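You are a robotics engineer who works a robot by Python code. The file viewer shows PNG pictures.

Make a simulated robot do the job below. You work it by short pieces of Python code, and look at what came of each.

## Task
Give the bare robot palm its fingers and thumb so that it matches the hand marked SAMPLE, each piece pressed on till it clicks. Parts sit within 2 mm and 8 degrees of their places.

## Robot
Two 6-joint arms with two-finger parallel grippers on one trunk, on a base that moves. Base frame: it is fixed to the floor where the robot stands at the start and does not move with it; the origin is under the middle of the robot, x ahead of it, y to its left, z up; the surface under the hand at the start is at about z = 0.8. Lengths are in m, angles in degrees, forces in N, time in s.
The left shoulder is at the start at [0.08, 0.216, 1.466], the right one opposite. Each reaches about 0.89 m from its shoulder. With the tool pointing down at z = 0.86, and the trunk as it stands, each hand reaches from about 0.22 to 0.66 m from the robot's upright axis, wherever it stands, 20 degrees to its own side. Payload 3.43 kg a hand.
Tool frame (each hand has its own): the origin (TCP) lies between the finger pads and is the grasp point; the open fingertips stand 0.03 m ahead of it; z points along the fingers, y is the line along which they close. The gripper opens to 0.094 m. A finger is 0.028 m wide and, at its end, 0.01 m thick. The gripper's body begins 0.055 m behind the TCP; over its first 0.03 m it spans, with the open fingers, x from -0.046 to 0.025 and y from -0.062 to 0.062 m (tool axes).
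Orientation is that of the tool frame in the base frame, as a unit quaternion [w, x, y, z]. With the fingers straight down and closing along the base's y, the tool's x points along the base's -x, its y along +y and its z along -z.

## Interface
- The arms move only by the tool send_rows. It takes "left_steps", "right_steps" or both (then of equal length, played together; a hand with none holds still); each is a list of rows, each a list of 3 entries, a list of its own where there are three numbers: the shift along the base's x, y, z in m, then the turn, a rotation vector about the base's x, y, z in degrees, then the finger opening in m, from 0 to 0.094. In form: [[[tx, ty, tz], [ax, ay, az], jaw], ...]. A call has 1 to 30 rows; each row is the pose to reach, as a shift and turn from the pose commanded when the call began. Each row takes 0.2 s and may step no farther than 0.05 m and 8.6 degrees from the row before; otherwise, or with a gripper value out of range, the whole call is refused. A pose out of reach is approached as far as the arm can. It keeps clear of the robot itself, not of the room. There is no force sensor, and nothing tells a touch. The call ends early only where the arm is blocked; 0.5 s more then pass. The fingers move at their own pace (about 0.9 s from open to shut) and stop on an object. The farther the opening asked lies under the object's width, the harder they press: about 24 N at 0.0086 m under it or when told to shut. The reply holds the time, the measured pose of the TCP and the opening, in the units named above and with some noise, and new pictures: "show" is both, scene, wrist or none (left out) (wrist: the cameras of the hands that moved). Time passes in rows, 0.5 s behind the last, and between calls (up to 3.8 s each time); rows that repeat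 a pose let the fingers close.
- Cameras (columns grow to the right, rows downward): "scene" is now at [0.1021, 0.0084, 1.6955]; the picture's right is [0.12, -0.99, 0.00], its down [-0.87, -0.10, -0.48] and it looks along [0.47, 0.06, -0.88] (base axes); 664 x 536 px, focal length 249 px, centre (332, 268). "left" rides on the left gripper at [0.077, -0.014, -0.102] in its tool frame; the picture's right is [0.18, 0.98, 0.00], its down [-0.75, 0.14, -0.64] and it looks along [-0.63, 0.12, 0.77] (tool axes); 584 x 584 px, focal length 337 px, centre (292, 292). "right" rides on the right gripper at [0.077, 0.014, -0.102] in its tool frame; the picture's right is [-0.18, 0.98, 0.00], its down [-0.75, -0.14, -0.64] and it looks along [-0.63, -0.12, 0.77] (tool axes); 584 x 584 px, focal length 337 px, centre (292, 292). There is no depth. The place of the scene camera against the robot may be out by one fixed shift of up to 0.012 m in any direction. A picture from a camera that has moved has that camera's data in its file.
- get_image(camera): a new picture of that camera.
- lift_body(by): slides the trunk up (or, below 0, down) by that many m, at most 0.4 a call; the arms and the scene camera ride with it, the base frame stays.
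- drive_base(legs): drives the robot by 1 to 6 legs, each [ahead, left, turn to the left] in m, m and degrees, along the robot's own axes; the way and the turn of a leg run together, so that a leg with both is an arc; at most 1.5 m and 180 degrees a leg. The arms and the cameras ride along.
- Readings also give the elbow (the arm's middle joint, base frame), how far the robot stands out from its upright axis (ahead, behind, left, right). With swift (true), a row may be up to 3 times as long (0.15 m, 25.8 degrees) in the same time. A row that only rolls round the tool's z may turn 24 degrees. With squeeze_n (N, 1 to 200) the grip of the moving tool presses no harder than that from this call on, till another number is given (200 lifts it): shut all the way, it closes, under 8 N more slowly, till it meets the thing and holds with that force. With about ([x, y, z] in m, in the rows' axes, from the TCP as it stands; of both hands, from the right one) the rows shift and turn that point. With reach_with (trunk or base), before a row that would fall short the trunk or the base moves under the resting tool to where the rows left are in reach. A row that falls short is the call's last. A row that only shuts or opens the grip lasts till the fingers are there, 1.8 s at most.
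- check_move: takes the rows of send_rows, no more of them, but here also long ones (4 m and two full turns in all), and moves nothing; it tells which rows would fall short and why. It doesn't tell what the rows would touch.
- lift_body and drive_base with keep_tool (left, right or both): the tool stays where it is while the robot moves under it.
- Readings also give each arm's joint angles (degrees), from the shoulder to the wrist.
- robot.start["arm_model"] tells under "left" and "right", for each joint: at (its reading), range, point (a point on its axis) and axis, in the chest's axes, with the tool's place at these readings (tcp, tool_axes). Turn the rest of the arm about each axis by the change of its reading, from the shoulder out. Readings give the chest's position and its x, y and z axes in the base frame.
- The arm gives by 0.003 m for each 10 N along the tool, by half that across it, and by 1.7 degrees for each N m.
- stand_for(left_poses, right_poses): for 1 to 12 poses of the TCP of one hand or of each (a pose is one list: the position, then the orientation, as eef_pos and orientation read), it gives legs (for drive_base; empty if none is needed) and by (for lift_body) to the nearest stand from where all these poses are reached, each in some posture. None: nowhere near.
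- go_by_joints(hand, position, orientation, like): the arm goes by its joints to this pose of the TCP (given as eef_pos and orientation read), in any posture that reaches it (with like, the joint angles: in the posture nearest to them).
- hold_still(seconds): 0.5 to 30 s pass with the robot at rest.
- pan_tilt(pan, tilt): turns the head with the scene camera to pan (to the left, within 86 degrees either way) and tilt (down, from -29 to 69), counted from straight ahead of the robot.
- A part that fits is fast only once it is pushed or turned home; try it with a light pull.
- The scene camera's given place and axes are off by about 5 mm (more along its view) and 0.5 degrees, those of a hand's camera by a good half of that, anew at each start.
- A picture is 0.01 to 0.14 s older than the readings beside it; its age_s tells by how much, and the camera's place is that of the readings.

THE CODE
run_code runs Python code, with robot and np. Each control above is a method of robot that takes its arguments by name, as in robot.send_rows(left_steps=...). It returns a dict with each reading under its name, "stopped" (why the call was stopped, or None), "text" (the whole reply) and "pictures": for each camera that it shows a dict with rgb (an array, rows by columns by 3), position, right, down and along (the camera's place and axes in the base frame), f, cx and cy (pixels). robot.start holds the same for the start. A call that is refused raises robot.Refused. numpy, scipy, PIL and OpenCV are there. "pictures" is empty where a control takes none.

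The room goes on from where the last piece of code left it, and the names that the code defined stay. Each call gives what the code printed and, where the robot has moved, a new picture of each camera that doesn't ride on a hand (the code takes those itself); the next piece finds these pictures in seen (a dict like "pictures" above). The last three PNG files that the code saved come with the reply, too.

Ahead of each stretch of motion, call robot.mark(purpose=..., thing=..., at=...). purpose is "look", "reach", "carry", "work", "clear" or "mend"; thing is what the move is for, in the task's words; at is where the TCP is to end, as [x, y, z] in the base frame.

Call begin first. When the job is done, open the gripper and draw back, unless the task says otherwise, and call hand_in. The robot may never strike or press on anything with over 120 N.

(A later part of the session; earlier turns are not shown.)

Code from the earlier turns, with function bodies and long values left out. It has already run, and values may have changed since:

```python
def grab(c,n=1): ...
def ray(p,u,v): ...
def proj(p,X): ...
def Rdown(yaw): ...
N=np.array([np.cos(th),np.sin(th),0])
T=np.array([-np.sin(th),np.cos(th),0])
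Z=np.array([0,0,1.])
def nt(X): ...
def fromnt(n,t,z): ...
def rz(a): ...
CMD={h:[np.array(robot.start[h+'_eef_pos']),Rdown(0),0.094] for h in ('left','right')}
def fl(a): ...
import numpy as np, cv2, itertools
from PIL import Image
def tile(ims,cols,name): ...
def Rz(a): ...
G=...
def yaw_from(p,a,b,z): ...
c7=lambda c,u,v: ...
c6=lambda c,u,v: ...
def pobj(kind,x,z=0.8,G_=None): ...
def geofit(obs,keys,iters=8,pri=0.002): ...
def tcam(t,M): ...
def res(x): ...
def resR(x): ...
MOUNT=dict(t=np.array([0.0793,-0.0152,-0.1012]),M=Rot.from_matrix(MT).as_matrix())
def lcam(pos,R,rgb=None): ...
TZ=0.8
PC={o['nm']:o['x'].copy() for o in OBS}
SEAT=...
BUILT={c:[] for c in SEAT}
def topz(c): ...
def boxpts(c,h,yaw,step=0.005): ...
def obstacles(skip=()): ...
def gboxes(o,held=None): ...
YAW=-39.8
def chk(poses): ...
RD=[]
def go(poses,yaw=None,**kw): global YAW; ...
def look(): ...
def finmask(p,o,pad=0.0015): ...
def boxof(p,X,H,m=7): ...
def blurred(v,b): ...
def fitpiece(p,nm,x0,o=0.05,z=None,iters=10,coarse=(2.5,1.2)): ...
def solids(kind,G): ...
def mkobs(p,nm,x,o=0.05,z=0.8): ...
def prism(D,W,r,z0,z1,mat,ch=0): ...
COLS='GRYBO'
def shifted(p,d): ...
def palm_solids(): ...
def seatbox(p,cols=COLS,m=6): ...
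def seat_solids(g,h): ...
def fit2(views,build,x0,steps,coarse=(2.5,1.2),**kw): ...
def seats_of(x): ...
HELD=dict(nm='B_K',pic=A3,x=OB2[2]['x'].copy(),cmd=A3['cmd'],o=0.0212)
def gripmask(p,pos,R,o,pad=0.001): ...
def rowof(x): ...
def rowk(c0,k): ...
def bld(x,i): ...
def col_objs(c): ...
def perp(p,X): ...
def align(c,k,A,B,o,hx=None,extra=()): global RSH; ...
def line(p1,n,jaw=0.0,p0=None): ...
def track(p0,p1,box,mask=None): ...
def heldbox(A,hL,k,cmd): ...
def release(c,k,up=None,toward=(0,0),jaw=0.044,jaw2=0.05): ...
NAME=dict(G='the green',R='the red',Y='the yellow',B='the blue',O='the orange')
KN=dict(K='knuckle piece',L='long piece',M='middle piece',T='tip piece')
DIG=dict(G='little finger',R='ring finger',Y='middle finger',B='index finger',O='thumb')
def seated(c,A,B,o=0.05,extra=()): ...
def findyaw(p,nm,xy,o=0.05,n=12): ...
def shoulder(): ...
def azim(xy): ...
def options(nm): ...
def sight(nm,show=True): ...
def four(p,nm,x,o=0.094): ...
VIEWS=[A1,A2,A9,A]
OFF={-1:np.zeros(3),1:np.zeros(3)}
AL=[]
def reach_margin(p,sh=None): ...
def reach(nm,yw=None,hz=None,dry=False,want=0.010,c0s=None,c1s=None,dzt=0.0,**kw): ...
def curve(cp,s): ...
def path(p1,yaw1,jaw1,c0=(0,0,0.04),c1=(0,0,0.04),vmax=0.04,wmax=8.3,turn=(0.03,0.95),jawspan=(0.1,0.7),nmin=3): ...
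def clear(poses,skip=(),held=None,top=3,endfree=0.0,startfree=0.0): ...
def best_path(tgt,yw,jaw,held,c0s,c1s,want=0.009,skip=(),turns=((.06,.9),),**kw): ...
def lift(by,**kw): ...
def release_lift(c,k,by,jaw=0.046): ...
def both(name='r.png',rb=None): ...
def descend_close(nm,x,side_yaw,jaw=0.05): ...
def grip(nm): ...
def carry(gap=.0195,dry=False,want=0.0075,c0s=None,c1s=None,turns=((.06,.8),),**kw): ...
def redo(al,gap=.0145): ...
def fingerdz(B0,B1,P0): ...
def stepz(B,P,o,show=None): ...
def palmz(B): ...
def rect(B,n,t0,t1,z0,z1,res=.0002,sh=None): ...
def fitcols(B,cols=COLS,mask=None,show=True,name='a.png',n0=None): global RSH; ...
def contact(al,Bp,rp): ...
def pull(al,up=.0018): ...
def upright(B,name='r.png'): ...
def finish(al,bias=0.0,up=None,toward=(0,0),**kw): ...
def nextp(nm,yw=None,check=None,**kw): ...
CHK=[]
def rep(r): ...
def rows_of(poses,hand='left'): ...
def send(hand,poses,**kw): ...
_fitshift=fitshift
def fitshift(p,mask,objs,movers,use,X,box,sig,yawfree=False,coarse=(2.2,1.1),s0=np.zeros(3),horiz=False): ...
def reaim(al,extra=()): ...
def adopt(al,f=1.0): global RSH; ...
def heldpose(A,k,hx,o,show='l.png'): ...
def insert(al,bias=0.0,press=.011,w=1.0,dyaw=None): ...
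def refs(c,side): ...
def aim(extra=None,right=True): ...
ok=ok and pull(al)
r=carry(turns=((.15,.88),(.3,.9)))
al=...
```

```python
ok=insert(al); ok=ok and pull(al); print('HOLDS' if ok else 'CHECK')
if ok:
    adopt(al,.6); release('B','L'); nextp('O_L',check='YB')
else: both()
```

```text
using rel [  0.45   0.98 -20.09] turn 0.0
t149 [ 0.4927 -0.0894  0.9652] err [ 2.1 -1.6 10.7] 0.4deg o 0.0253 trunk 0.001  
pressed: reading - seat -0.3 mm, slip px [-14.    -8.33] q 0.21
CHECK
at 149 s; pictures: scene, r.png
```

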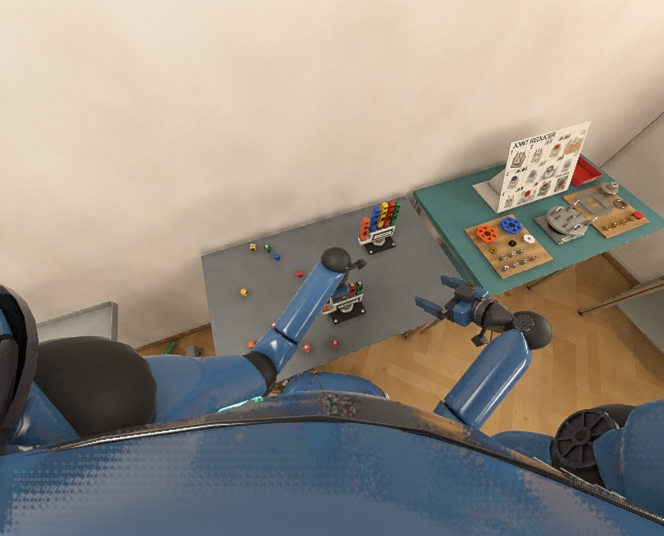

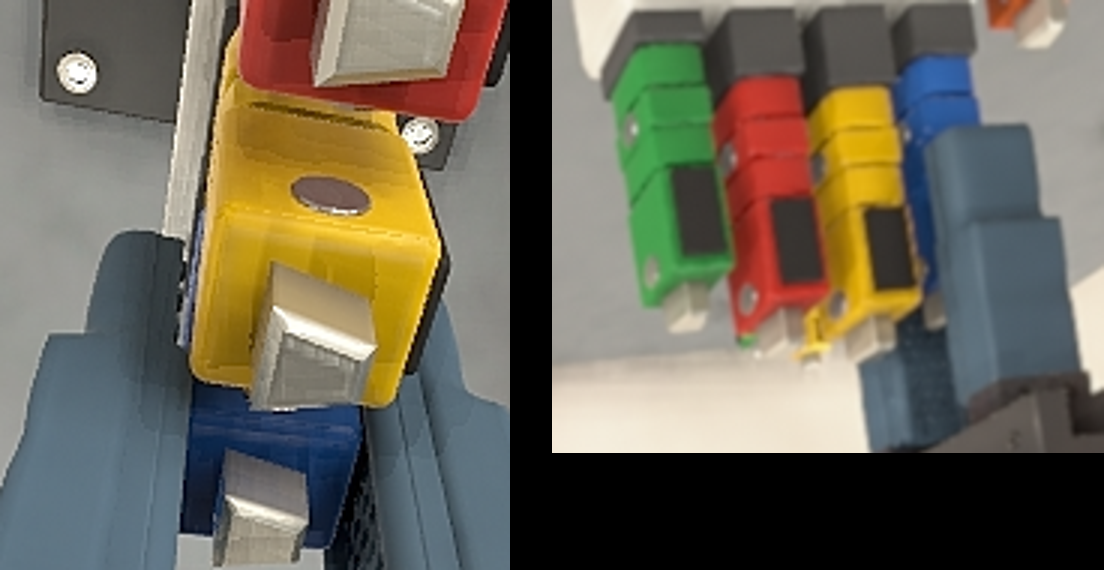

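```python
def heldbox(A,hL,k,cmd):
    R=Rdown(cmd[1])
    uv=proj(A,hL+Z*(G['H'+k]+.007)) if k!='T' else proj(A,hL+Z*(G['HT']-.002)+R.apply([-.006,0,0]))
    return (uv[0]-17,uv[1]-17,uv[0]+17,uv[1]+15) if k!='T' else (uv[0]-16,uv[1]-16,uv[0]+22,uv[1]+14)
al['hb']=heldbox(al['A'],al['hL'],'L',al['A']['cmd']); sl,q=track(al['A'],al['Ap'],al['hb']); print(sl,q)
ok=np.abs(sl).max()<1.5 and pull(al); print('HOLDS' if ok else 'CHECK')
if ok:
    adopt(al,.6); release('B','L'); nextp('O_L',check='YB')
else: both()
```

```text
[0.0573882  0.22753763] 0.9839207
contact vs aim (mm): camera 0.6 (q 0.98) reading -0.2 -> 0.3
t150 [ 0.4927 -0.0894  0.9783] err [ 2.3 -1.6 -2.4] 0.6deg o 0.0253 trunk 0.001  
pressed by 11.3 mm; pulled: rose 0.0 mm, slip px [-0.06  0.16] background px [0.04 0.03] q 0.98
HOLDS
map shift [0.2 0.5 0. ]
clear [('colB', (0.0093, 'fin1', 0)), ('colY', (0.0094, 'fin1', 0)), ('colR', (0.0322, 'fin1', 0))] every row is in reach
t152 [ 0.4927 -0.0894  1.0302] err [ 3.2  0.1 -1.4] 0.2deg o 0.0503 trunk 0.001  
[(145, -1, 4.8, 37, -73, 73), (325, 1, -175.2, -143, -253, 73)]
12 [('O_L', (0.0147, 'tip1', 11)), ('colY', (0.0187, 'tip1', 0)), ('colB', (0.0204, 'tip1', 1)), ('colR', (0.0433, 'tip-1', 0))] every row is in reach | grasp: every row is in reach margin 0.153
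t154 [0.553  0.13   0.8889] err [ 1.4  0.2 -0.6] 0.2deg o 0.0503 trunk 0.001  
O_L [ 0.5521  0.1321 93.4746] moved [-0.8  2.1 -1.3] cost 0.54
Y dz mm [ 0.04 -0.62] dt -0.44 cost 0.48
B dz mm [ 0.32 -0.46] dt -0.76 cost 0.33
at 155 s; pictures: scene, l.png, r.png
```

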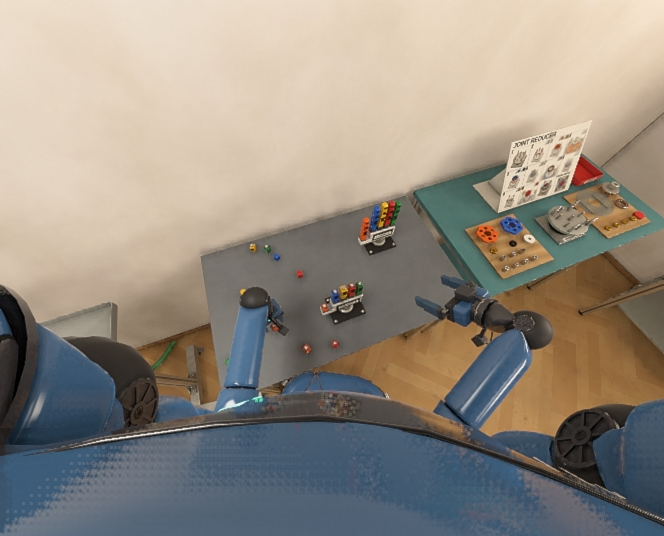

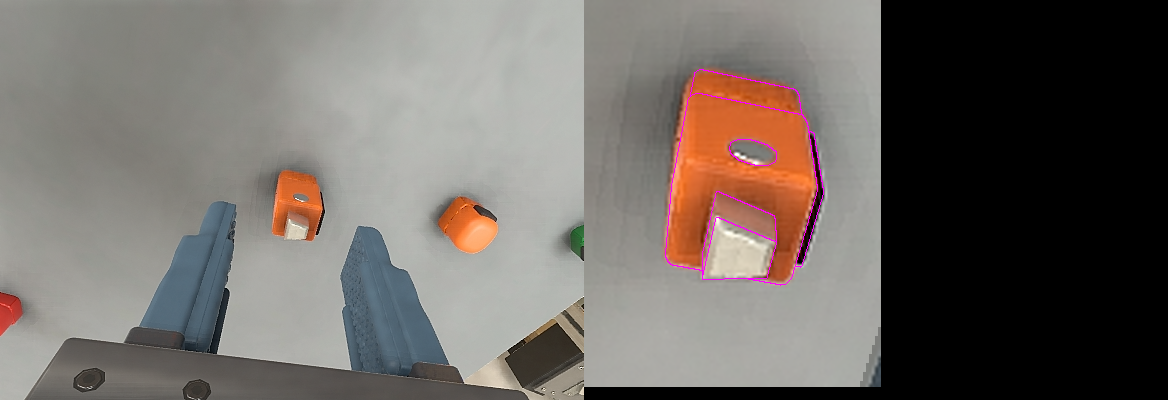

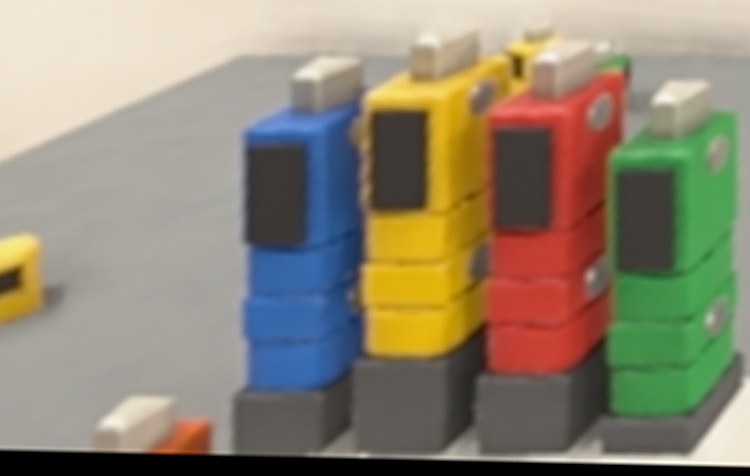

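```python
GZ=0.842
grip('O_L')
OFF[-1]=T*.024
r=carry(turns=((.1,.85),),c1s=[T*.05+N*.01+Z*h for h in (.005,.02)]); OFF[-1]=np.zeros(3)
if r:
    A=look(); B=grab('right',5)
    aO=align('O','L',A,None,HELD['o'],hx=HELD['hx'])
    Image.open('a.png').save('l.png')
    # the blue column alone, as reference
    objs=col_objs('B')+col_objs('Y'); ib=len(BUILT['B']); X=np.r_[SEAT['B'][:2],topz('B')]
    sB,_,cB,vB,oB=fitshift(A,finmask(A,HELD['o']),objs,list(range(len(objs))),[ib],X,boxof(A,X-Z*.02,.03,8),.45,horiz=True)
    print('blue shift',(nt(sB)*1e3).round(2),cB); tile([vB.outline(oB,3)],1,'a.png')
```

```text
t156 [0.5521 0.1321 0.842 ] err [ 1.9 -0.8 -0.3] 0.4deg o 0.0247 trunk 0.001  
in tool [ 0.4  -0.19 42.  ] yaw -0.2 cost 0.57
12 [('colO', (0.0157, 'held', 11)), ('colY', (0.0392, 'cam', 11)), ('colB', (0.0428, 'fin-1', 11))] top z 0.964 every row is in reach
t159 [ 0.5006 -0.0227  0.9632] err [ 4.2 -1.1 -2.7] 0.2deg o 0.0248 trunk 0.001  
held in tool [ 0.52 -0.15 42.  ] yaw 0.4 target shift [ 0.28 -1.4   0.  ] relL [  0.31 -25.28 -19.5 ] rel [  0.31 -25.28 -19.5 ] lam 0.00 res 0.00 cost [0.72 0.87]
blue shift [-0.06 -0.58  0.  ] 0.7878714
at 159 s; pictures: scene, l.png, a.png
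```

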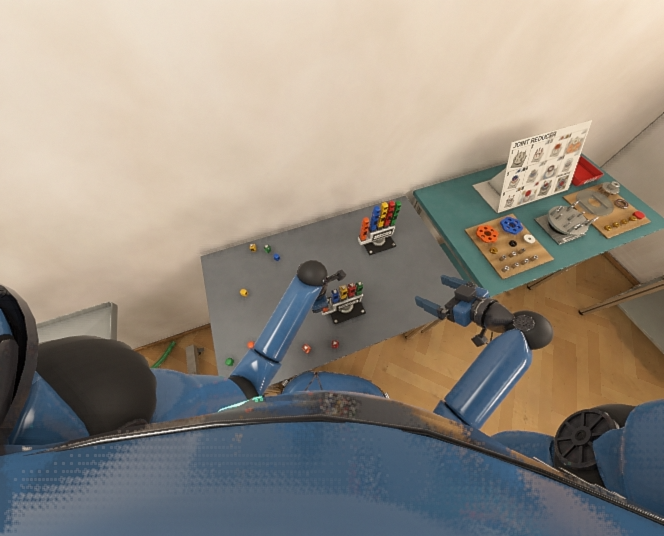

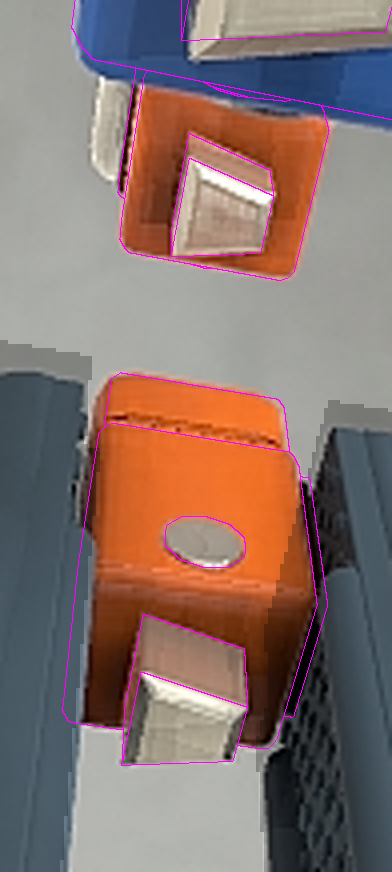

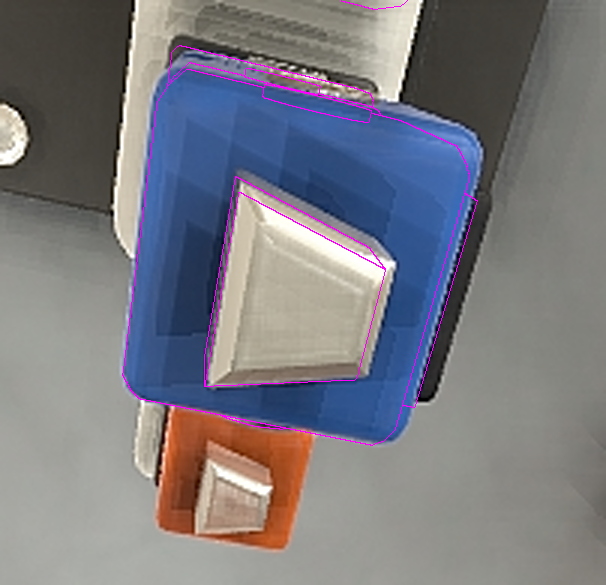

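```python
def fit3(A,c,o,s0=np.zeros(3),dzs=(-1,0,1,2,3,4)):
    i=COLS.index(c); objs=col_objs(c); it=len(objs)-1; X=np.r_[SEAT[c][:2],topz(c)]; d=A['position']-X; d/=d[2]; out=[]
    for dz in dzs:
        ob=[(S,q+s0+d*dz*1e-3,R) for S,q,R in objs]
        s_,_,cc,v,oo=_fitshift(A,finmask(A,o),ob,list(range(len(ob))),[it],X,boxof(A,X-Z*.02,.03,10),.45,horiz=True,coarse=(1.5,))
        out.append((cc,s0+d*dz*1e-3+s_))
    print([(round(float(c_),3),(nt(s_)*1e3).round(1)) for c_,s_ in out]); return out
o3=fit3(A,'B',HELD['o'],sB)
```

```text
[(0.76, array([-0.2, -0.5, -1. ])), (0.773, array([-0.1, -0.7,  0. ])), (0.786, array([-0.2, -0.9,  1. ])), (0.778, array([-0.1, -1.2,  2. ])), (0.796, array([-0. , -1.3,  3. ])), (0.824, array([ 0.1, -1.5,  4. ]))]
at 159 s; pictures: none, as the robot has not moved
```

```python
SEAT['O']=SEAT['O']+N*.0003-T*.00105
P1=CMD['left'][0]+N*.0003-T*.0257
ps=line(P1,3); print(clear(ps+line(P1-Z*.02,2,p0=P1),held='L',top=4))
r=go(ps)
al=aim(extra=('B',))
```

```text
[('colO', (0.0, 'held', 3)), ('palm', (0.0116, 'held', 4)), ('colB', (0.0123, 'body', 4)), ('colY', (0.019, 'cam', 4))]
t160 [ 0.4953 -0.0478  0.9632] err [ 1.8  0.  -1.1] 0.2deg o 0.0248 trunk 0.001  
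held in tool [ 0.49 -0.12 42.  ] yaw 0.0 target shift [ 0.3  -0.28  0.  ] relL [  0.36   0.46 -19.5 ] rel [  0.56  -0.63 -17.28] lam -2.22 res 0.52 cost [0.89 0.8  0.72 0.59]
at 160 s; pictures: scene, a.png
```

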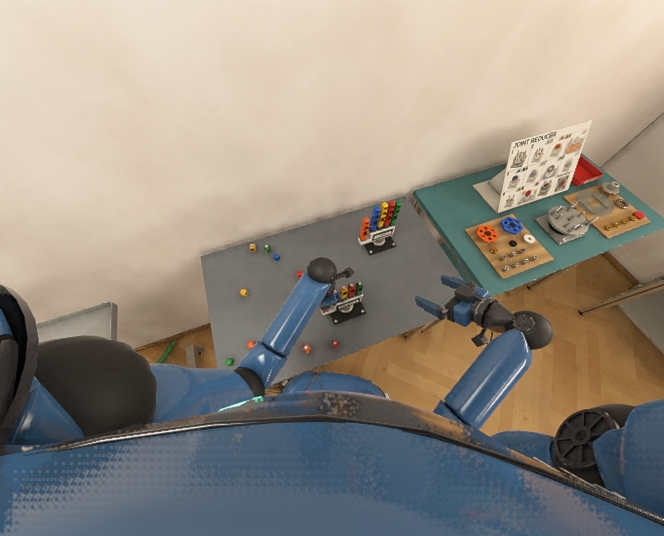

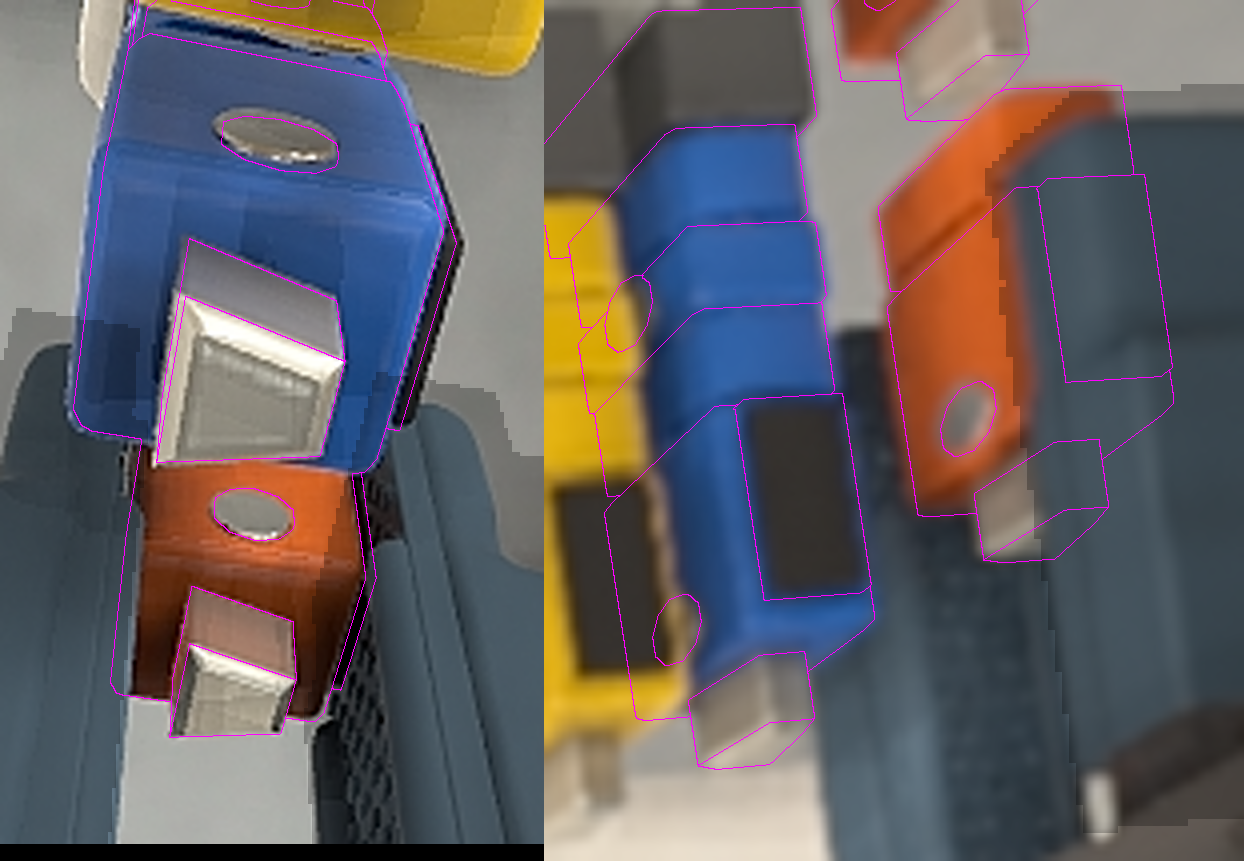

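```python
SEAT['O']=SEAT['O']+T*.0006; SEAT['O'][2]=.8772
al['relL']=fromnt(.0005,0.0,-.0193); al['lam']=0.0
ok=insert(al); ok=ok and pull(al); print('HOLDS' if ok else 'CHECK')
if ok:
    release('O','L',up=.047,toward=T[:2]*.012); A,B=both()
    GZ=0.837
    for nm in PC: print(nm,PC[nm].round(3),options(nm))
else: both()
```

```text
using rel [  0.5  -0.  -19.3] turn 0.0
t162 [ 0.4958 -0.0479  0.9329] err [ 2.1 -0.9 10.2] 0.3deg o 0.0248 trunk 0.001  
pressed: reading - seat -0.8 mm, slip px [0.57 0.56] q 0.76
contact vs aim (mm): camera 4.3 (q 0.99) reading -0.7 -> -0.4
t163 [ 0.4958 -0.0479  0.9453] err [ 2.2 -1.  -2.1] 0.4deg o 0.0248 trunk 0.001  
pressed by 10.6 mm; pulled: rose 0.1 mm, slip px [0.23 0.43] background px [2.76 1.47] q 0.98
HOLDS
clear [('colO', (0.0092, 'fin1', 0)), ('colB', (0.0138, 'fin-1', 0)), ('palm', (0.0186, 'tip-1', 0))] every row is in reach
t165 [ 0.4984 -0.0362  0.9923] err [2.5 1.1 1. ] 0.2deg o 0.0499 trunk 0.001  
Y_M [9.18000e-01 5.70000e-02 1.48584e+02] [(38, -1, 58.6, 78, -19, 19), (218, 1, -121.4, -102, -199, 19)]
B_M [  0.464   0.345 -82.987] [(180, 1, 7.0, -28, -70, -110), (219, -1, 187.0, 152, 110, -110)]
R_T [ 0.695 -0.05  -4.661] [(196, 1, 85.3, 127, 8, -188), (344, -1, -94.7, -53, -172, 172)]
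O_T [  0.542   0.233 172.772] [(11, -1, 82.8, 91, 5, -5), (180, 1, -97.2, -89, -175, -5)]
G_T [  0.533   0.323 -45.025] [(180, 1, 45.0, 27, -32, -148), (425, -1, -135.0, -153, -212, 212)]
Y_T [   0.742    0.175 -139.412] [(106, -1, 130.6, 143, 53, -53), (180, 1, -49.4, -37, -127, -53)]
B_T [ 8.19000e-01 -1.10000e-02 -1.55987e+02] [(73, -1, 114.0, 144, 37, -37), (180, 1, -66.0, -36, -143, -37)]
G_M [8.78000e-01 3.00000e-03 2.83177e+02] [(180, 1, 13.2, 39, -64, -116), (489, -1, -166.8, -141, -244, 244)]
R_M [ 3.82000e-01 -1.80000e-02 -1.28299e+02] [(180, 1, -38.3, 45, -116, -64), (591, -1, -218.3, -135, -296, 296)]
O_M [ 0.421  0.076 17.853] [(299, -1, -72.1, -4, -150, 150)]
at 165 s; pictures: scene, r.png
```

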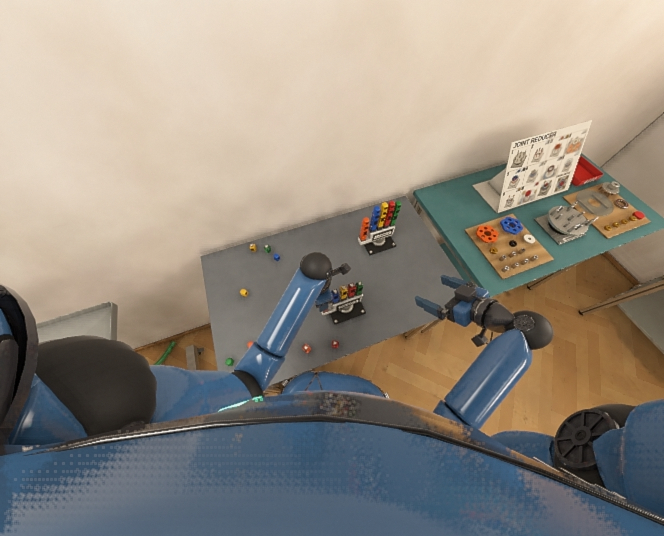

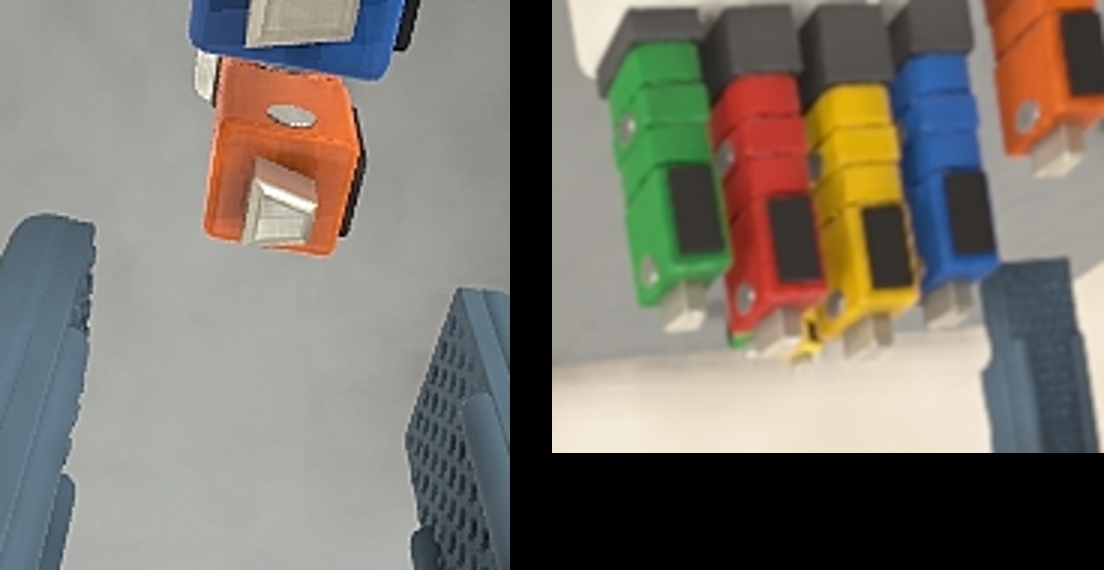

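```python
c=tcam(MOUNT['t'],MOUNT['M'])
for nm,uv,xx in (('rail start right finger',(365+(1165-720)/8,223+375/8),.0142),('left finger',(120+355/8,183+372/8),.0142)):
    d=ray(c,*uv); print(nm,(c['position']+d*(xx-c['position'][0])/d[0]).round(4))
rr=RD[-1][4]; cur=np.array(rr['robot x, y, heading']); print(cur,rr['chest position'])
def emu2(stand,X,yaw,dz=0,hand='left'):
    Xl=rz(-stand[2]).apply(np.array(X)-[stand[0],stand[1],dz]); Xv=rz(cur[2]).apply(Xl)+[cur[0],cur[1],0]
    y=yaw-stand[2]+cur[2]; p0=CMD['left'][0]
    up=Xv+Z*.05
    t=robot.check_move(left_steps=[[fl(up-p0),[0,0,float(y-YAW)],0.05],[fl(Xv-p0),[0,0,float(y-YAW)],0.05]])['text']
    return 'ok' if t.startswith('every') else t.split('(')[1][:46]
for stand in [(cur[0],cur[1],-20),(cur[0],cur[1],-15),(cur[0],cur[1],-10),(cur[0],cur[1],0),(.14,.11,-15),(.11,.15,-15)]:
    sh=np.array([stand[0]-.003,stand[1],0])+rz(stand[2]).apply([.0797,.2156,0]); rr_=lambda X:round(float(np.linalg.norm(X[:2]-sh[:2])),3)
    print(stand,'r: BT',rr_(PC['B_T']),'Y',rr_(SEAT['Y']),'B',rr_(SEAT['B']),'BM',rr_(PC['B_M']),{nm:emu2(stand,np.r_[PC[nm][:2],.843 if nm=='B_M' else .837],y) for nm,y in (('B_M',7),('G_T',45),('O_T',83))})
```

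```text
rail start right finger [0.0142 0.0467 0.0019]
left finger [ 0.0142 -0.0476  0.0016]
[  0.1503   0.1478 -39.8   ] [0.1477, 0.1484, 1.5086]
(np.float64(0.1503), np.float64(0.1478), -20) r: BT 0.62 Y 0.48 B 0.456 BM 0.17 {'B_M': "row 1: the arm would meet the robot's body; sh", 'G_T': 'ok', 'O_T': 'ok'}
(np.float64(0.1503), np.float64(0.1478), -15) r: BT 0.64 Y 0.497 B 0.474 BM 0.185 {'B_M': 'ok', 'G_T': 'ok', 'O_T': 'ok'}
(np.float64(0.1503), np.float64(0.1478), -10) r: BT 0.66 Y 0.514 B 0.492 BM 0.201 {'B_M': 'ok', 'G_T': 'ok', 'O_T': 'ok'}
(np.float64(0.1503), np.float64(0.1478), 0) r: BT 0.7 Y 0.546 B 0.524 BM 0.238 {'B_M': 'ok', 'G_T': 'ok', 'O_T': 'ok'}
(0.14, 0.11, -15) r: BT 0.63 Y 0.468 B 0.446 BM 0.2 {'B_M': "row 1: the arm would meet the robot's body; sh", 'G_T': 'ok', 'O_T': 'ok'}
(0.11, 0.15, -15) r: BT 0.676 Y 0.517 B 0.495 BM 0.225 {'B_M': 'ok', 'G_T': 'ok', 'O_T': 'ok'}
at 165 s; pictures: scene
```

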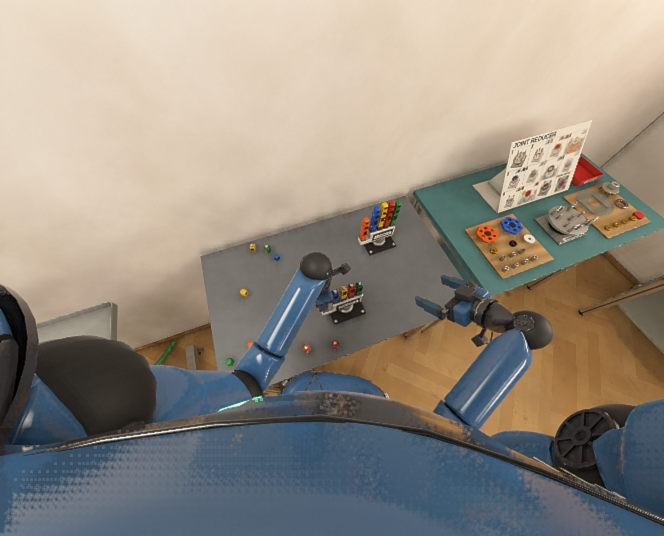

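```python
GZ=0.841
def far(nm,d,yw=None,**kw):
    r=reach(nm,yw,dzt=d,**kw)
    if not r: return False
    A,x,c=sight(nm)
    if np.linalg.norm(x[:2]-PC[nm][:2])>0.008 or c>.95: print('LOOK AGAIN'); return False
    PC[nm]=x; lift(-d); A,x,c=sight(nm); PC[nm]=x; VIEWS.append(A); return True
if far('G_M',0.14):
    B=grab('right',5); CHK.append(B); fitcols(B,'O',show=False)
    Image.fromarray(rect(B,.4897,-.09,.09,.86,1.01,res=.00024)).save('r.png')
    A=VIEWS[-1]; xx,c,v=fitpiece(A,'Y_M',PC['Y_M']); print(xx,c)
```

```text
[(180, 1, 13.2, 39, -64, -116), (489, -1, -166.8, -141, -244, 244)]
13 [('colO', (0.0121, 'tip1', 0)), ('colB', (0.0298, 'fin1', 0)), ('wall', (0.0426, 'back', 12)), ('colY', (0.0579, 'fin1', 0))] every row is in reach | grasp: every row is in reach margin 0.005
t168 [0.878  0.0027 1.0224] err [2.3 1.2 0.9] 0.3deg o 0.0499 trunk 0.001  
G_M [8.745000e-01 4.200000e-03 2.822236e+02] moved [-3.5  1.4 -1. ] cost 0.53
t170 [0.878  0.0027 0.8824] err [2.9 0.7 0.2] 0.3deg o 0.0499 trunk 0.141  
G_M [8.74600e-01 3.80000e-03 2.82952e+02] moved [ 0.  -0.3  0.7] cost 0.47
O dz mm [-0.18 -1.24] dt -0.39 cost 0.53
[9.14262315e-01 5.55449897e-02 1.48798065e+02] 0.5493193
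at 170 s; pictures: scene, l.png, r.png
```

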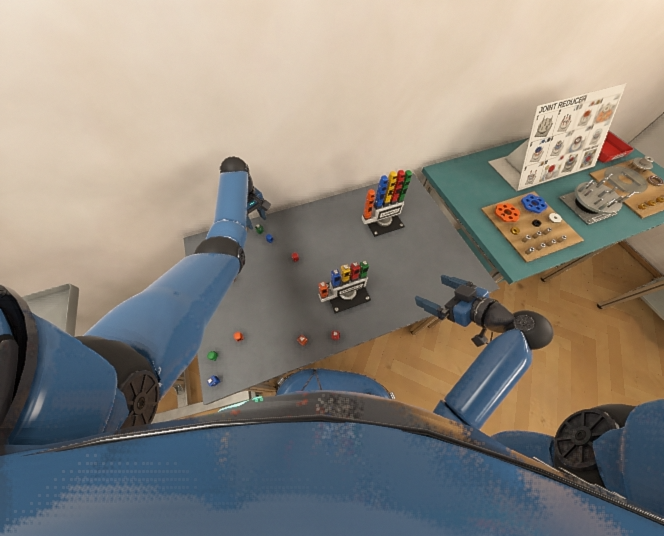

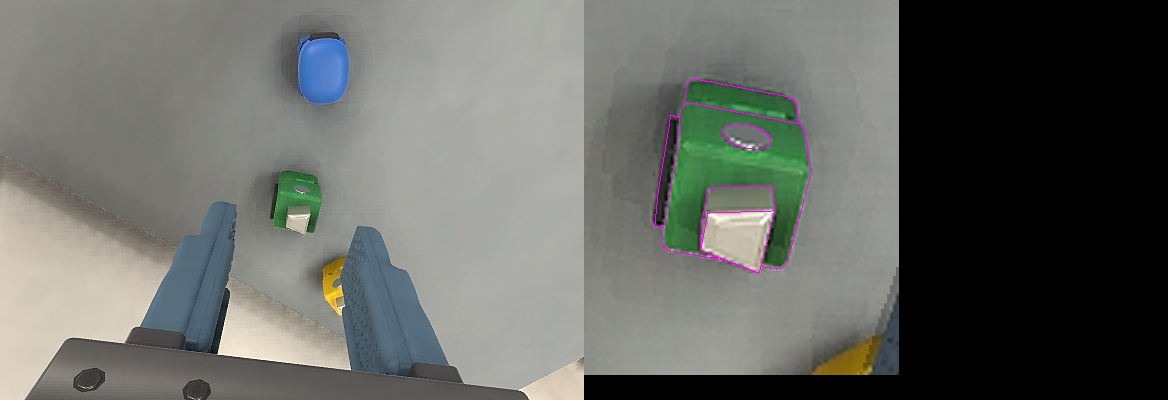

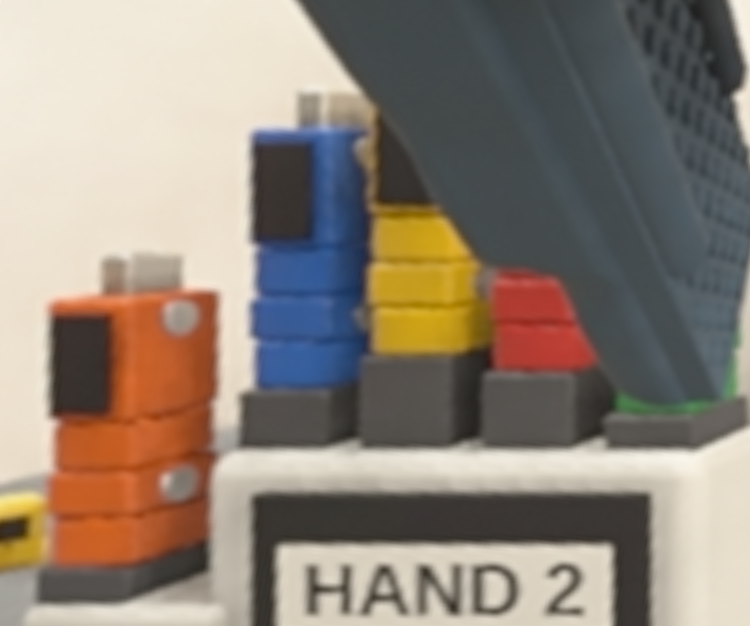

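```python
PC['Y_M']=xx
xx,c,v=fitpiece(A,'B_T',PC['B_T']); PC['B_T']=xx; print(xx,c)
grip('G_M')
robot.mark(purpose='carry',thing='the green middle piece',at=fl(np.r_[SEAT['G'][:2],topz('G')+GZ-TZ]))
lift(0.14)
r=carry(gap=.018,turns=((.04,.85),))
if r: al=aim()
```

```text
[ 8.16569076e-01 -1.08562031e-02 -1.55206323e+02] 0.30315936
t172 [0.8746 0.0038 0.841 ] err [2.7 0.3 0.8] 0.1deg o 0.023 trunk 0.141  
in tool [-0.26  0.99 41.  ] yaw 0.4 cost 0.41
t174 [0.8746 0.0038 0.981 ] err [ 3.3  0.6 -1.5] 0.1deg o 0.023 trunk 0.001  
18 [('colG', (0.0082, 'held', 17)), ('colR', (0.0086, 'held', 16)), ('colY', (0.0253, 'tip-1', 15))] top z 1.035 every row is in reach
t178 [ 0.4726 -0.1739  1.0338] err [1.2 2.5 0. ] 0.3deg o 0.023 trunk 0.001  
held in tool [-0.31  0.97 41.  ] yaw -0.3 target shift [ 1.74 -0.48  0.  ] relL [  1.77  -0.43 -18.  ] rel [  1.89  -0.97 -19.09] lam 1.09 res 0.27 cost [0.5  0.63 0.15 0.29]
at 178 s; pictures: scene, a.png
```

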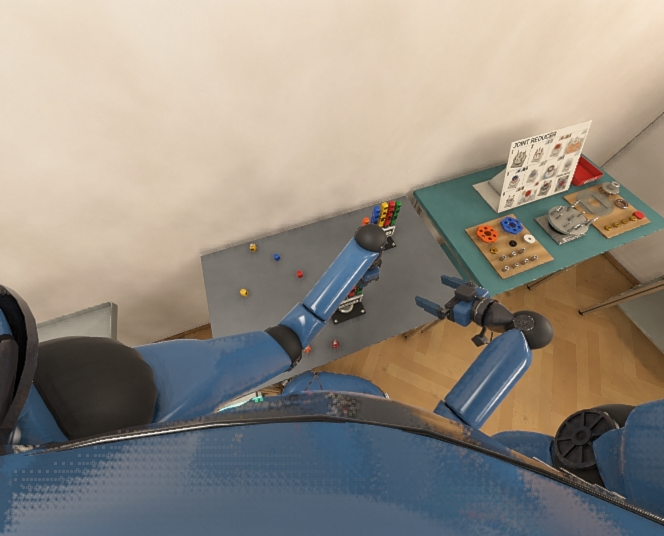

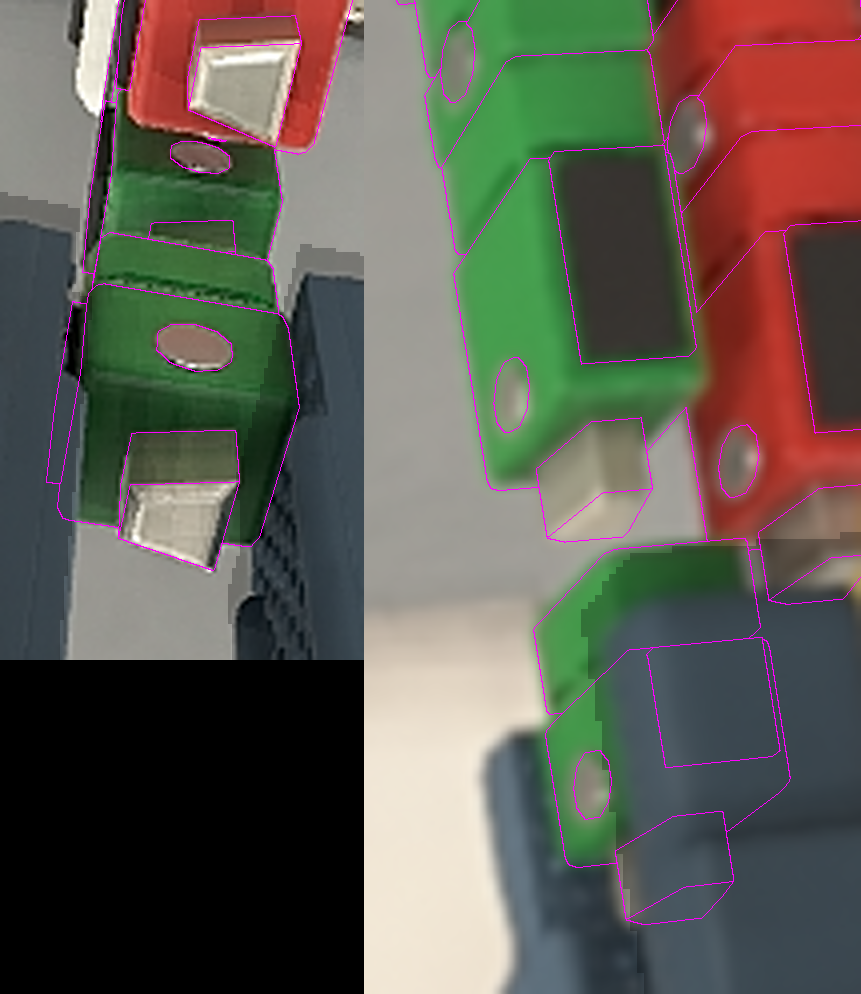

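```python
def release(c,k,up=None,toward=(0,0),jaw=0.044,jaw2=0.05):
    BUILT[c].append(k)
    p0=CMD['left'][0].copy(); up=up or (topz(c)+(0 if k=='T' else .01)+.03+.009-p0[2])
    p1=p0+[toward[0],toward[1],up]
    while reach_margin(p1)<0.0015: p1[2]-=.001
    up=p1[2]-p0[2]
    ps=[(p0,CMD['left'][1],jaw)]; sv=CMD['left'][2]; CMD['left'][2]=jaw
    ps+=path(p1,YAW,jaw2,c0=(0,0,up*.5),c1=(-toward[0]*.6,-toward[1]*.6,-up*.1),vmax=.025)
    cl=clear(ps[1:]); ck=chk(ps); print('clear',cl[:2],'tips over top %.3f'%(p1[2]-.03-topz(c)),ck); CMD['left'][2]=sv
    if ck!='every row is in reach' or cl[0][1][0]<.004: BUILT[c].pop(); raise RuntimeError('release not sent')
    robot.mark(purpose='clear',thing=NAME[c]+' '+KN[k],at=fl(p1))
    return go(ps)
ok=insert(al); ok=ok and pull(al); print('HOLDS' if ok else 'CHECK')
if ok:
    adopt(al,.6); release('G','M'); nextp('R_M')
else: both()
```

```text
using rel [  1.89  -0.97 -19.09] turn 0.0
t180 [ 0.4742 -0.1753  1.0037] err [1.7 0.2 7.8] 0.6deg o 0.0231 trunk 0.001  
pressed: reading - seat -3.2 mm, slip px [-0.09  6.12] q 0.96
CHECK
at 180 s; pictures: scene, r.png
```

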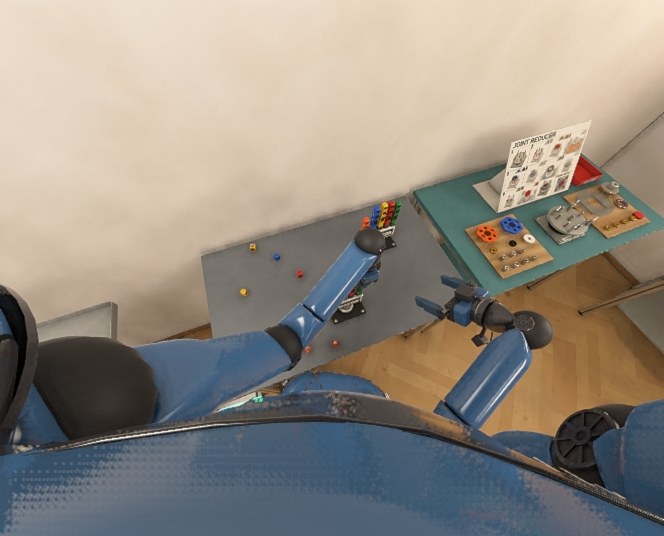

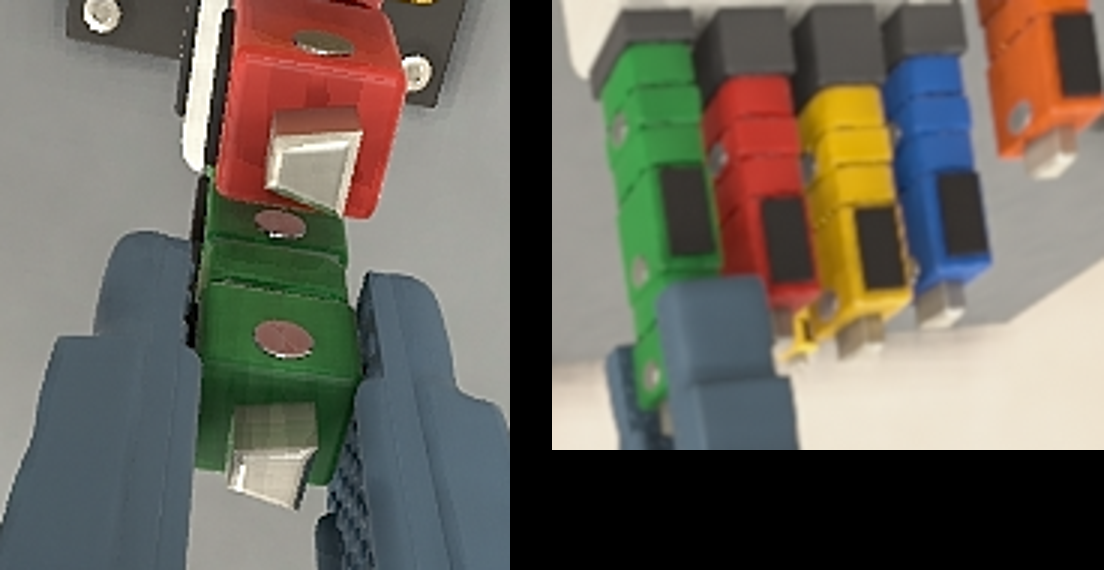

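```python
def slipz(al):
    A=al['A']; k=al['nm'][2]; X=al['hL']+Z*(G['H'+k]+(.007 if k!='T' else -.002)); g=(proj(A,X+Z*.003)-proj(A,X))/.003
    return float(al['slip']@g/(g@g))
s_=slipz(al); print('slip mm',s_*1e3); al['Ps']=al['Ps']-Z*s_
ok=pull(al); print('HOLDS' if ok else 'CHECK')
if ok:
    adopt(al,.6); release('G','M'); B=grab('right',5); fitcols(B,'G',show=False); upright(B)
else: both()
```

```text
slip mm 3.8582442950421445
contact vs aim (mm): camera 0.9 (q 1.00) reading 0.8 -> 0.7
t181 [ 0.4742 -0.1753  1.0133] err [ 1.7  0.4 -1.8] 0.6deg o 0.0231 trunk 0.001  
pressed by 7.9 mm; pulled: rose 0.0 mm, slip px [ 0.02 -0.17] background px [0.01 0.43] q 0.99
HOLDS
map shift [ 1.1 -0.6  0. ]
clear [('colG', (0.0093, 'tip1', 0)), ('colR', (0.0104, 'tip1', 0))] tips over top 0.019 every row is in reach
t183 [ 0.4742 -0.1753  1.0542] err [2.  0.4 1.1] 0.2deg o 0.0501 trunk 0.001  
G dz mm [-0.2  -0.34 -0.92] dt 0.12 cost 0.20
at 183 s; pictures: scene, r.png
```

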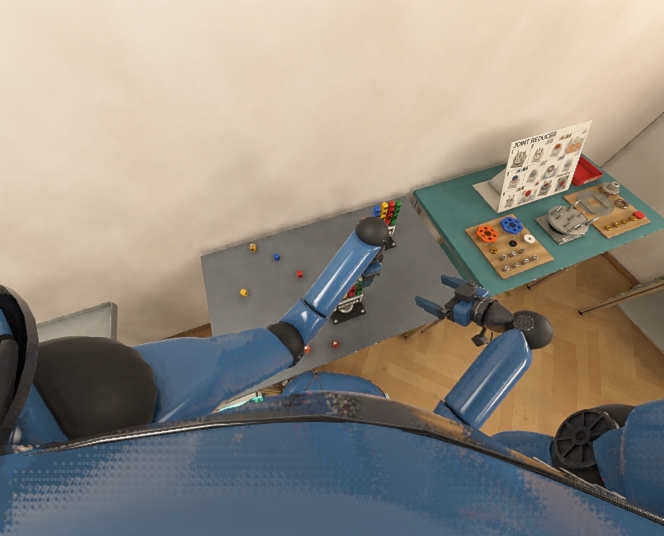

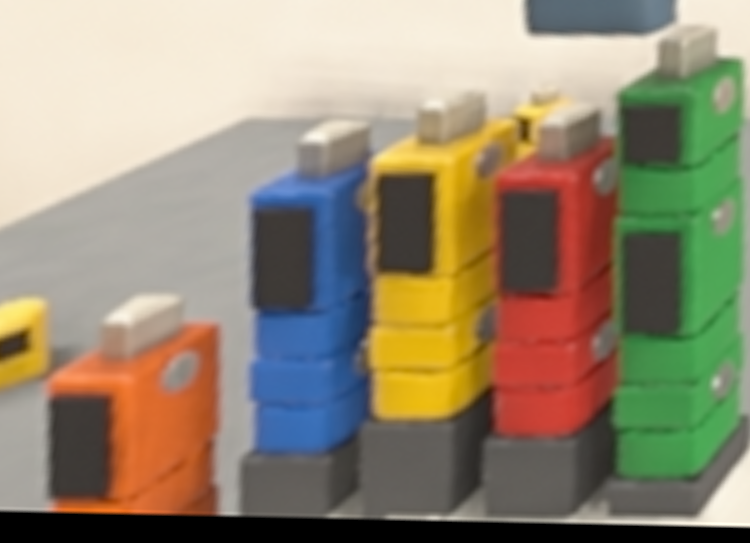

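```python
G['HM']=.030; SK={k:solids(k,G) for k in 'KLMT'}
_insert=insert
def insert(al,**kw):
    kw.setdefault('press',.011 if al['nm'][2]=='L' else .0095)
    ok=_insert(al,**kw); s_=slipz(al); lat=abs(al['slip'][0])
    if -.001<s_<.0055 and lat<1.6:
        al['Ps']=al['Ps']-Z*s_; print('slid %.1f mm in the grip'%(s_*1e3)); return abs(al['gz']+s_*1e3)<2.6
    return False
nextp('R_M')
```

```text
[(129, 1, -38.3, 45, 64, -64), (411, -1, -218.3, -135, -116, 296)]
11 [('colG', (0.0108, 'tip1', 1)), ('R_M', (0.0173, 'tip-1', 10)), ('colY', (0.024, 'tip1', 3)), ('colR', (0.0247, 'tip1', 3))] every row is in reach | grasp: every row is in reach margin 0.137
t185 [ 0.3828 -0.0184  0.882 ] err [ 4.1 -0.5  0.7] 0.3deg o 0.0501 trunk 0.001  
R_M [ 3.811000e-01 -1.790000e-02 -1.285319e+02] moved [-1.7  0.5 -0.2] cost 0.49
at 185 s; pictures: scene, l.png
```

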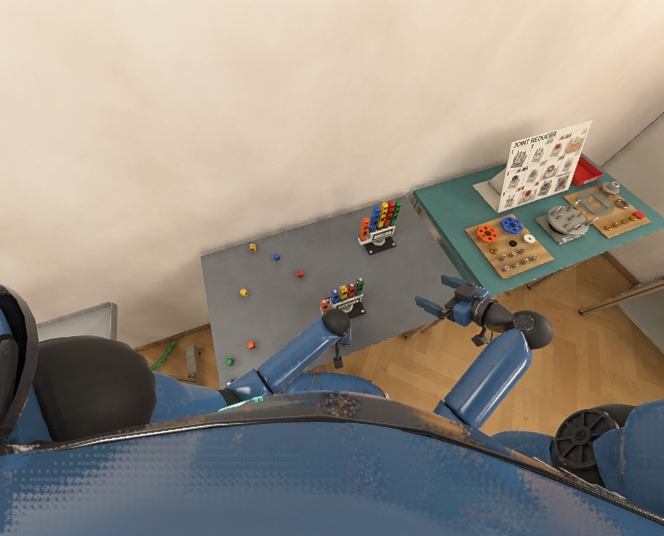

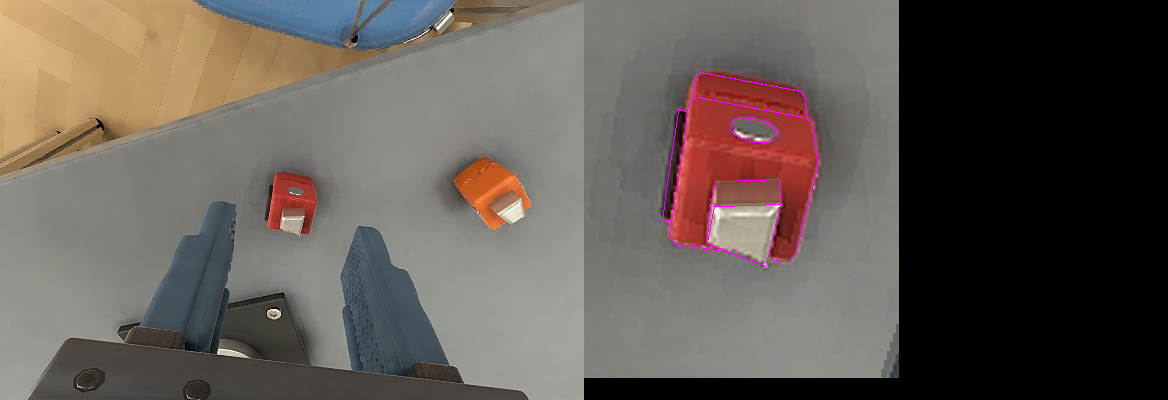

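```python
A=VIEWS[-1]; xx,c,v=fitpiece(A,'O_M',PC['O_M']); PC['O_M']=xx; print(xx.round(4),c)
grip('R_M')
r=carry(gap=.018,turns=((.1,.8),))
if r: al=aim()
```

```text
[ 0.4239  0.0768 17.4232] 0.49483454
t188 [ 0.3811 -0.0179  0.841 ] err [4.  0.7 0.3] 0.2deg o 0.0231 trunk 0.001  
in tool [-0.23  0.96 41.  ] yaw 0.1 cost 0.54
13 [('colR', (0.0082, 'held', 12)), ('colG', (0.0083, 'held', 12)), ('colY', (0.0114, 'held', 11))] top z 1.045 every row is in reach
t191 [ 0.48   -0.1461  1.0441] err [ 2.3 -1.6  0.6] 0.2deg o 0.0231 trunk 0.001  
held in tool [-0.16  0.96 41.  ] yaw -0.4 target shift [-1.41  1.45  0.  ] relL [ -1.41   1.39 -18.  ] rel [ -1.32   0.91 -18.97] lam 0.97 res 0.94 cost [0.59 0.68 0.27 0.43]
at 191 s; pictures: scene, a.png
```

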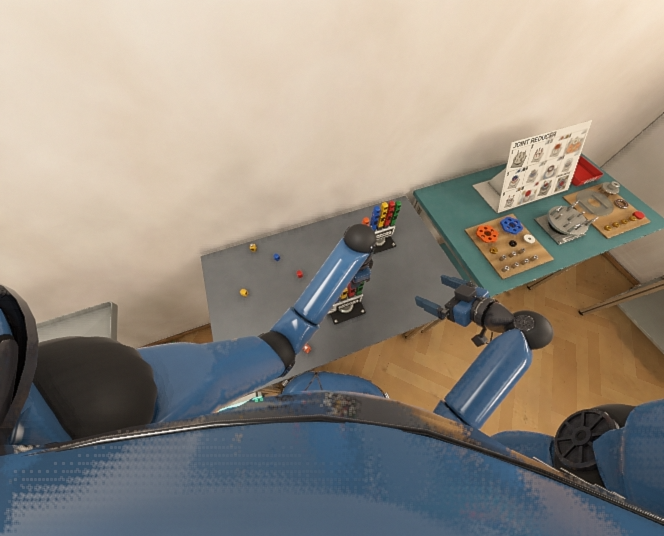

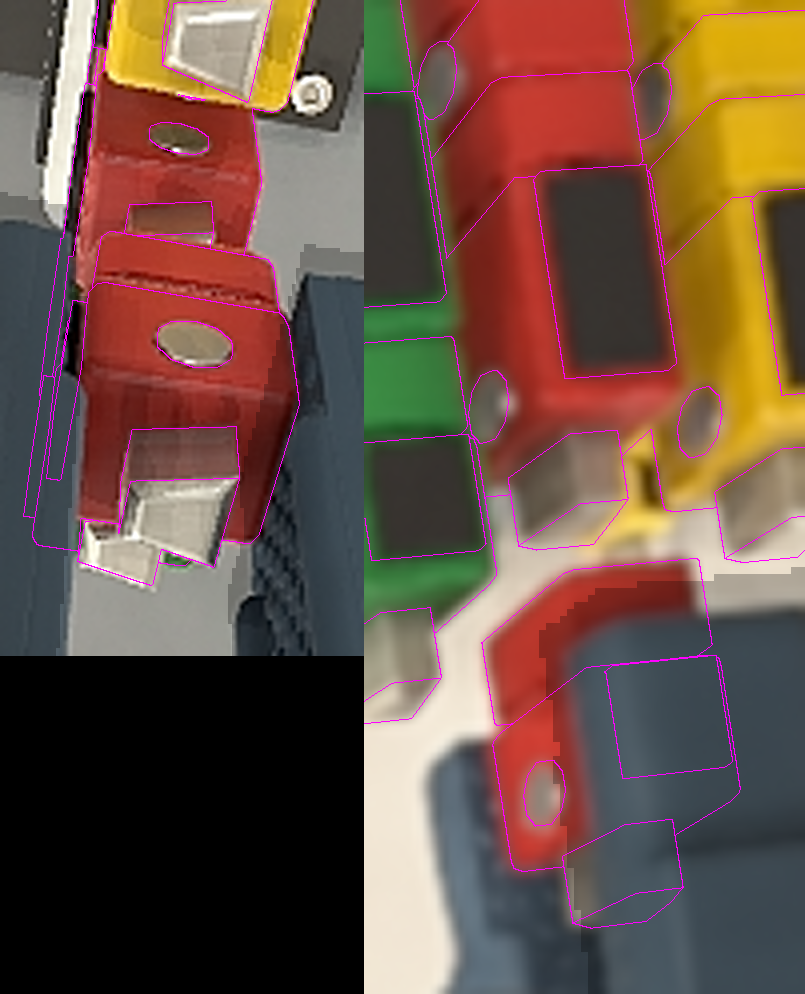

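```python
ok=insert(al); ok=ok and pull(al); print('HOLDS' if ok else 'CHECK')
if ok:
    adopt(al,.5); release('R','M',toward=T[:2]*.03); B=grab('right',5); fitcols(B,'R',show=False); upright(B)
    reach('Y_M',dzt=.165,dry=True)
else: both()
```

```text
using rel [ -1.32   0.91 -18.97] turn 0.0
t192 [ 0.4789 -0.145   1.0156] err [ 3.3 -0.9 10.3] 0.2deg o 0.0231 trunk 0.001  
pressed: reading - seat 0.8 mm, slip px [ 2.33 -3.9 ] q 0.77
CHECK
at 193 s; pictures: scene, r.png
```

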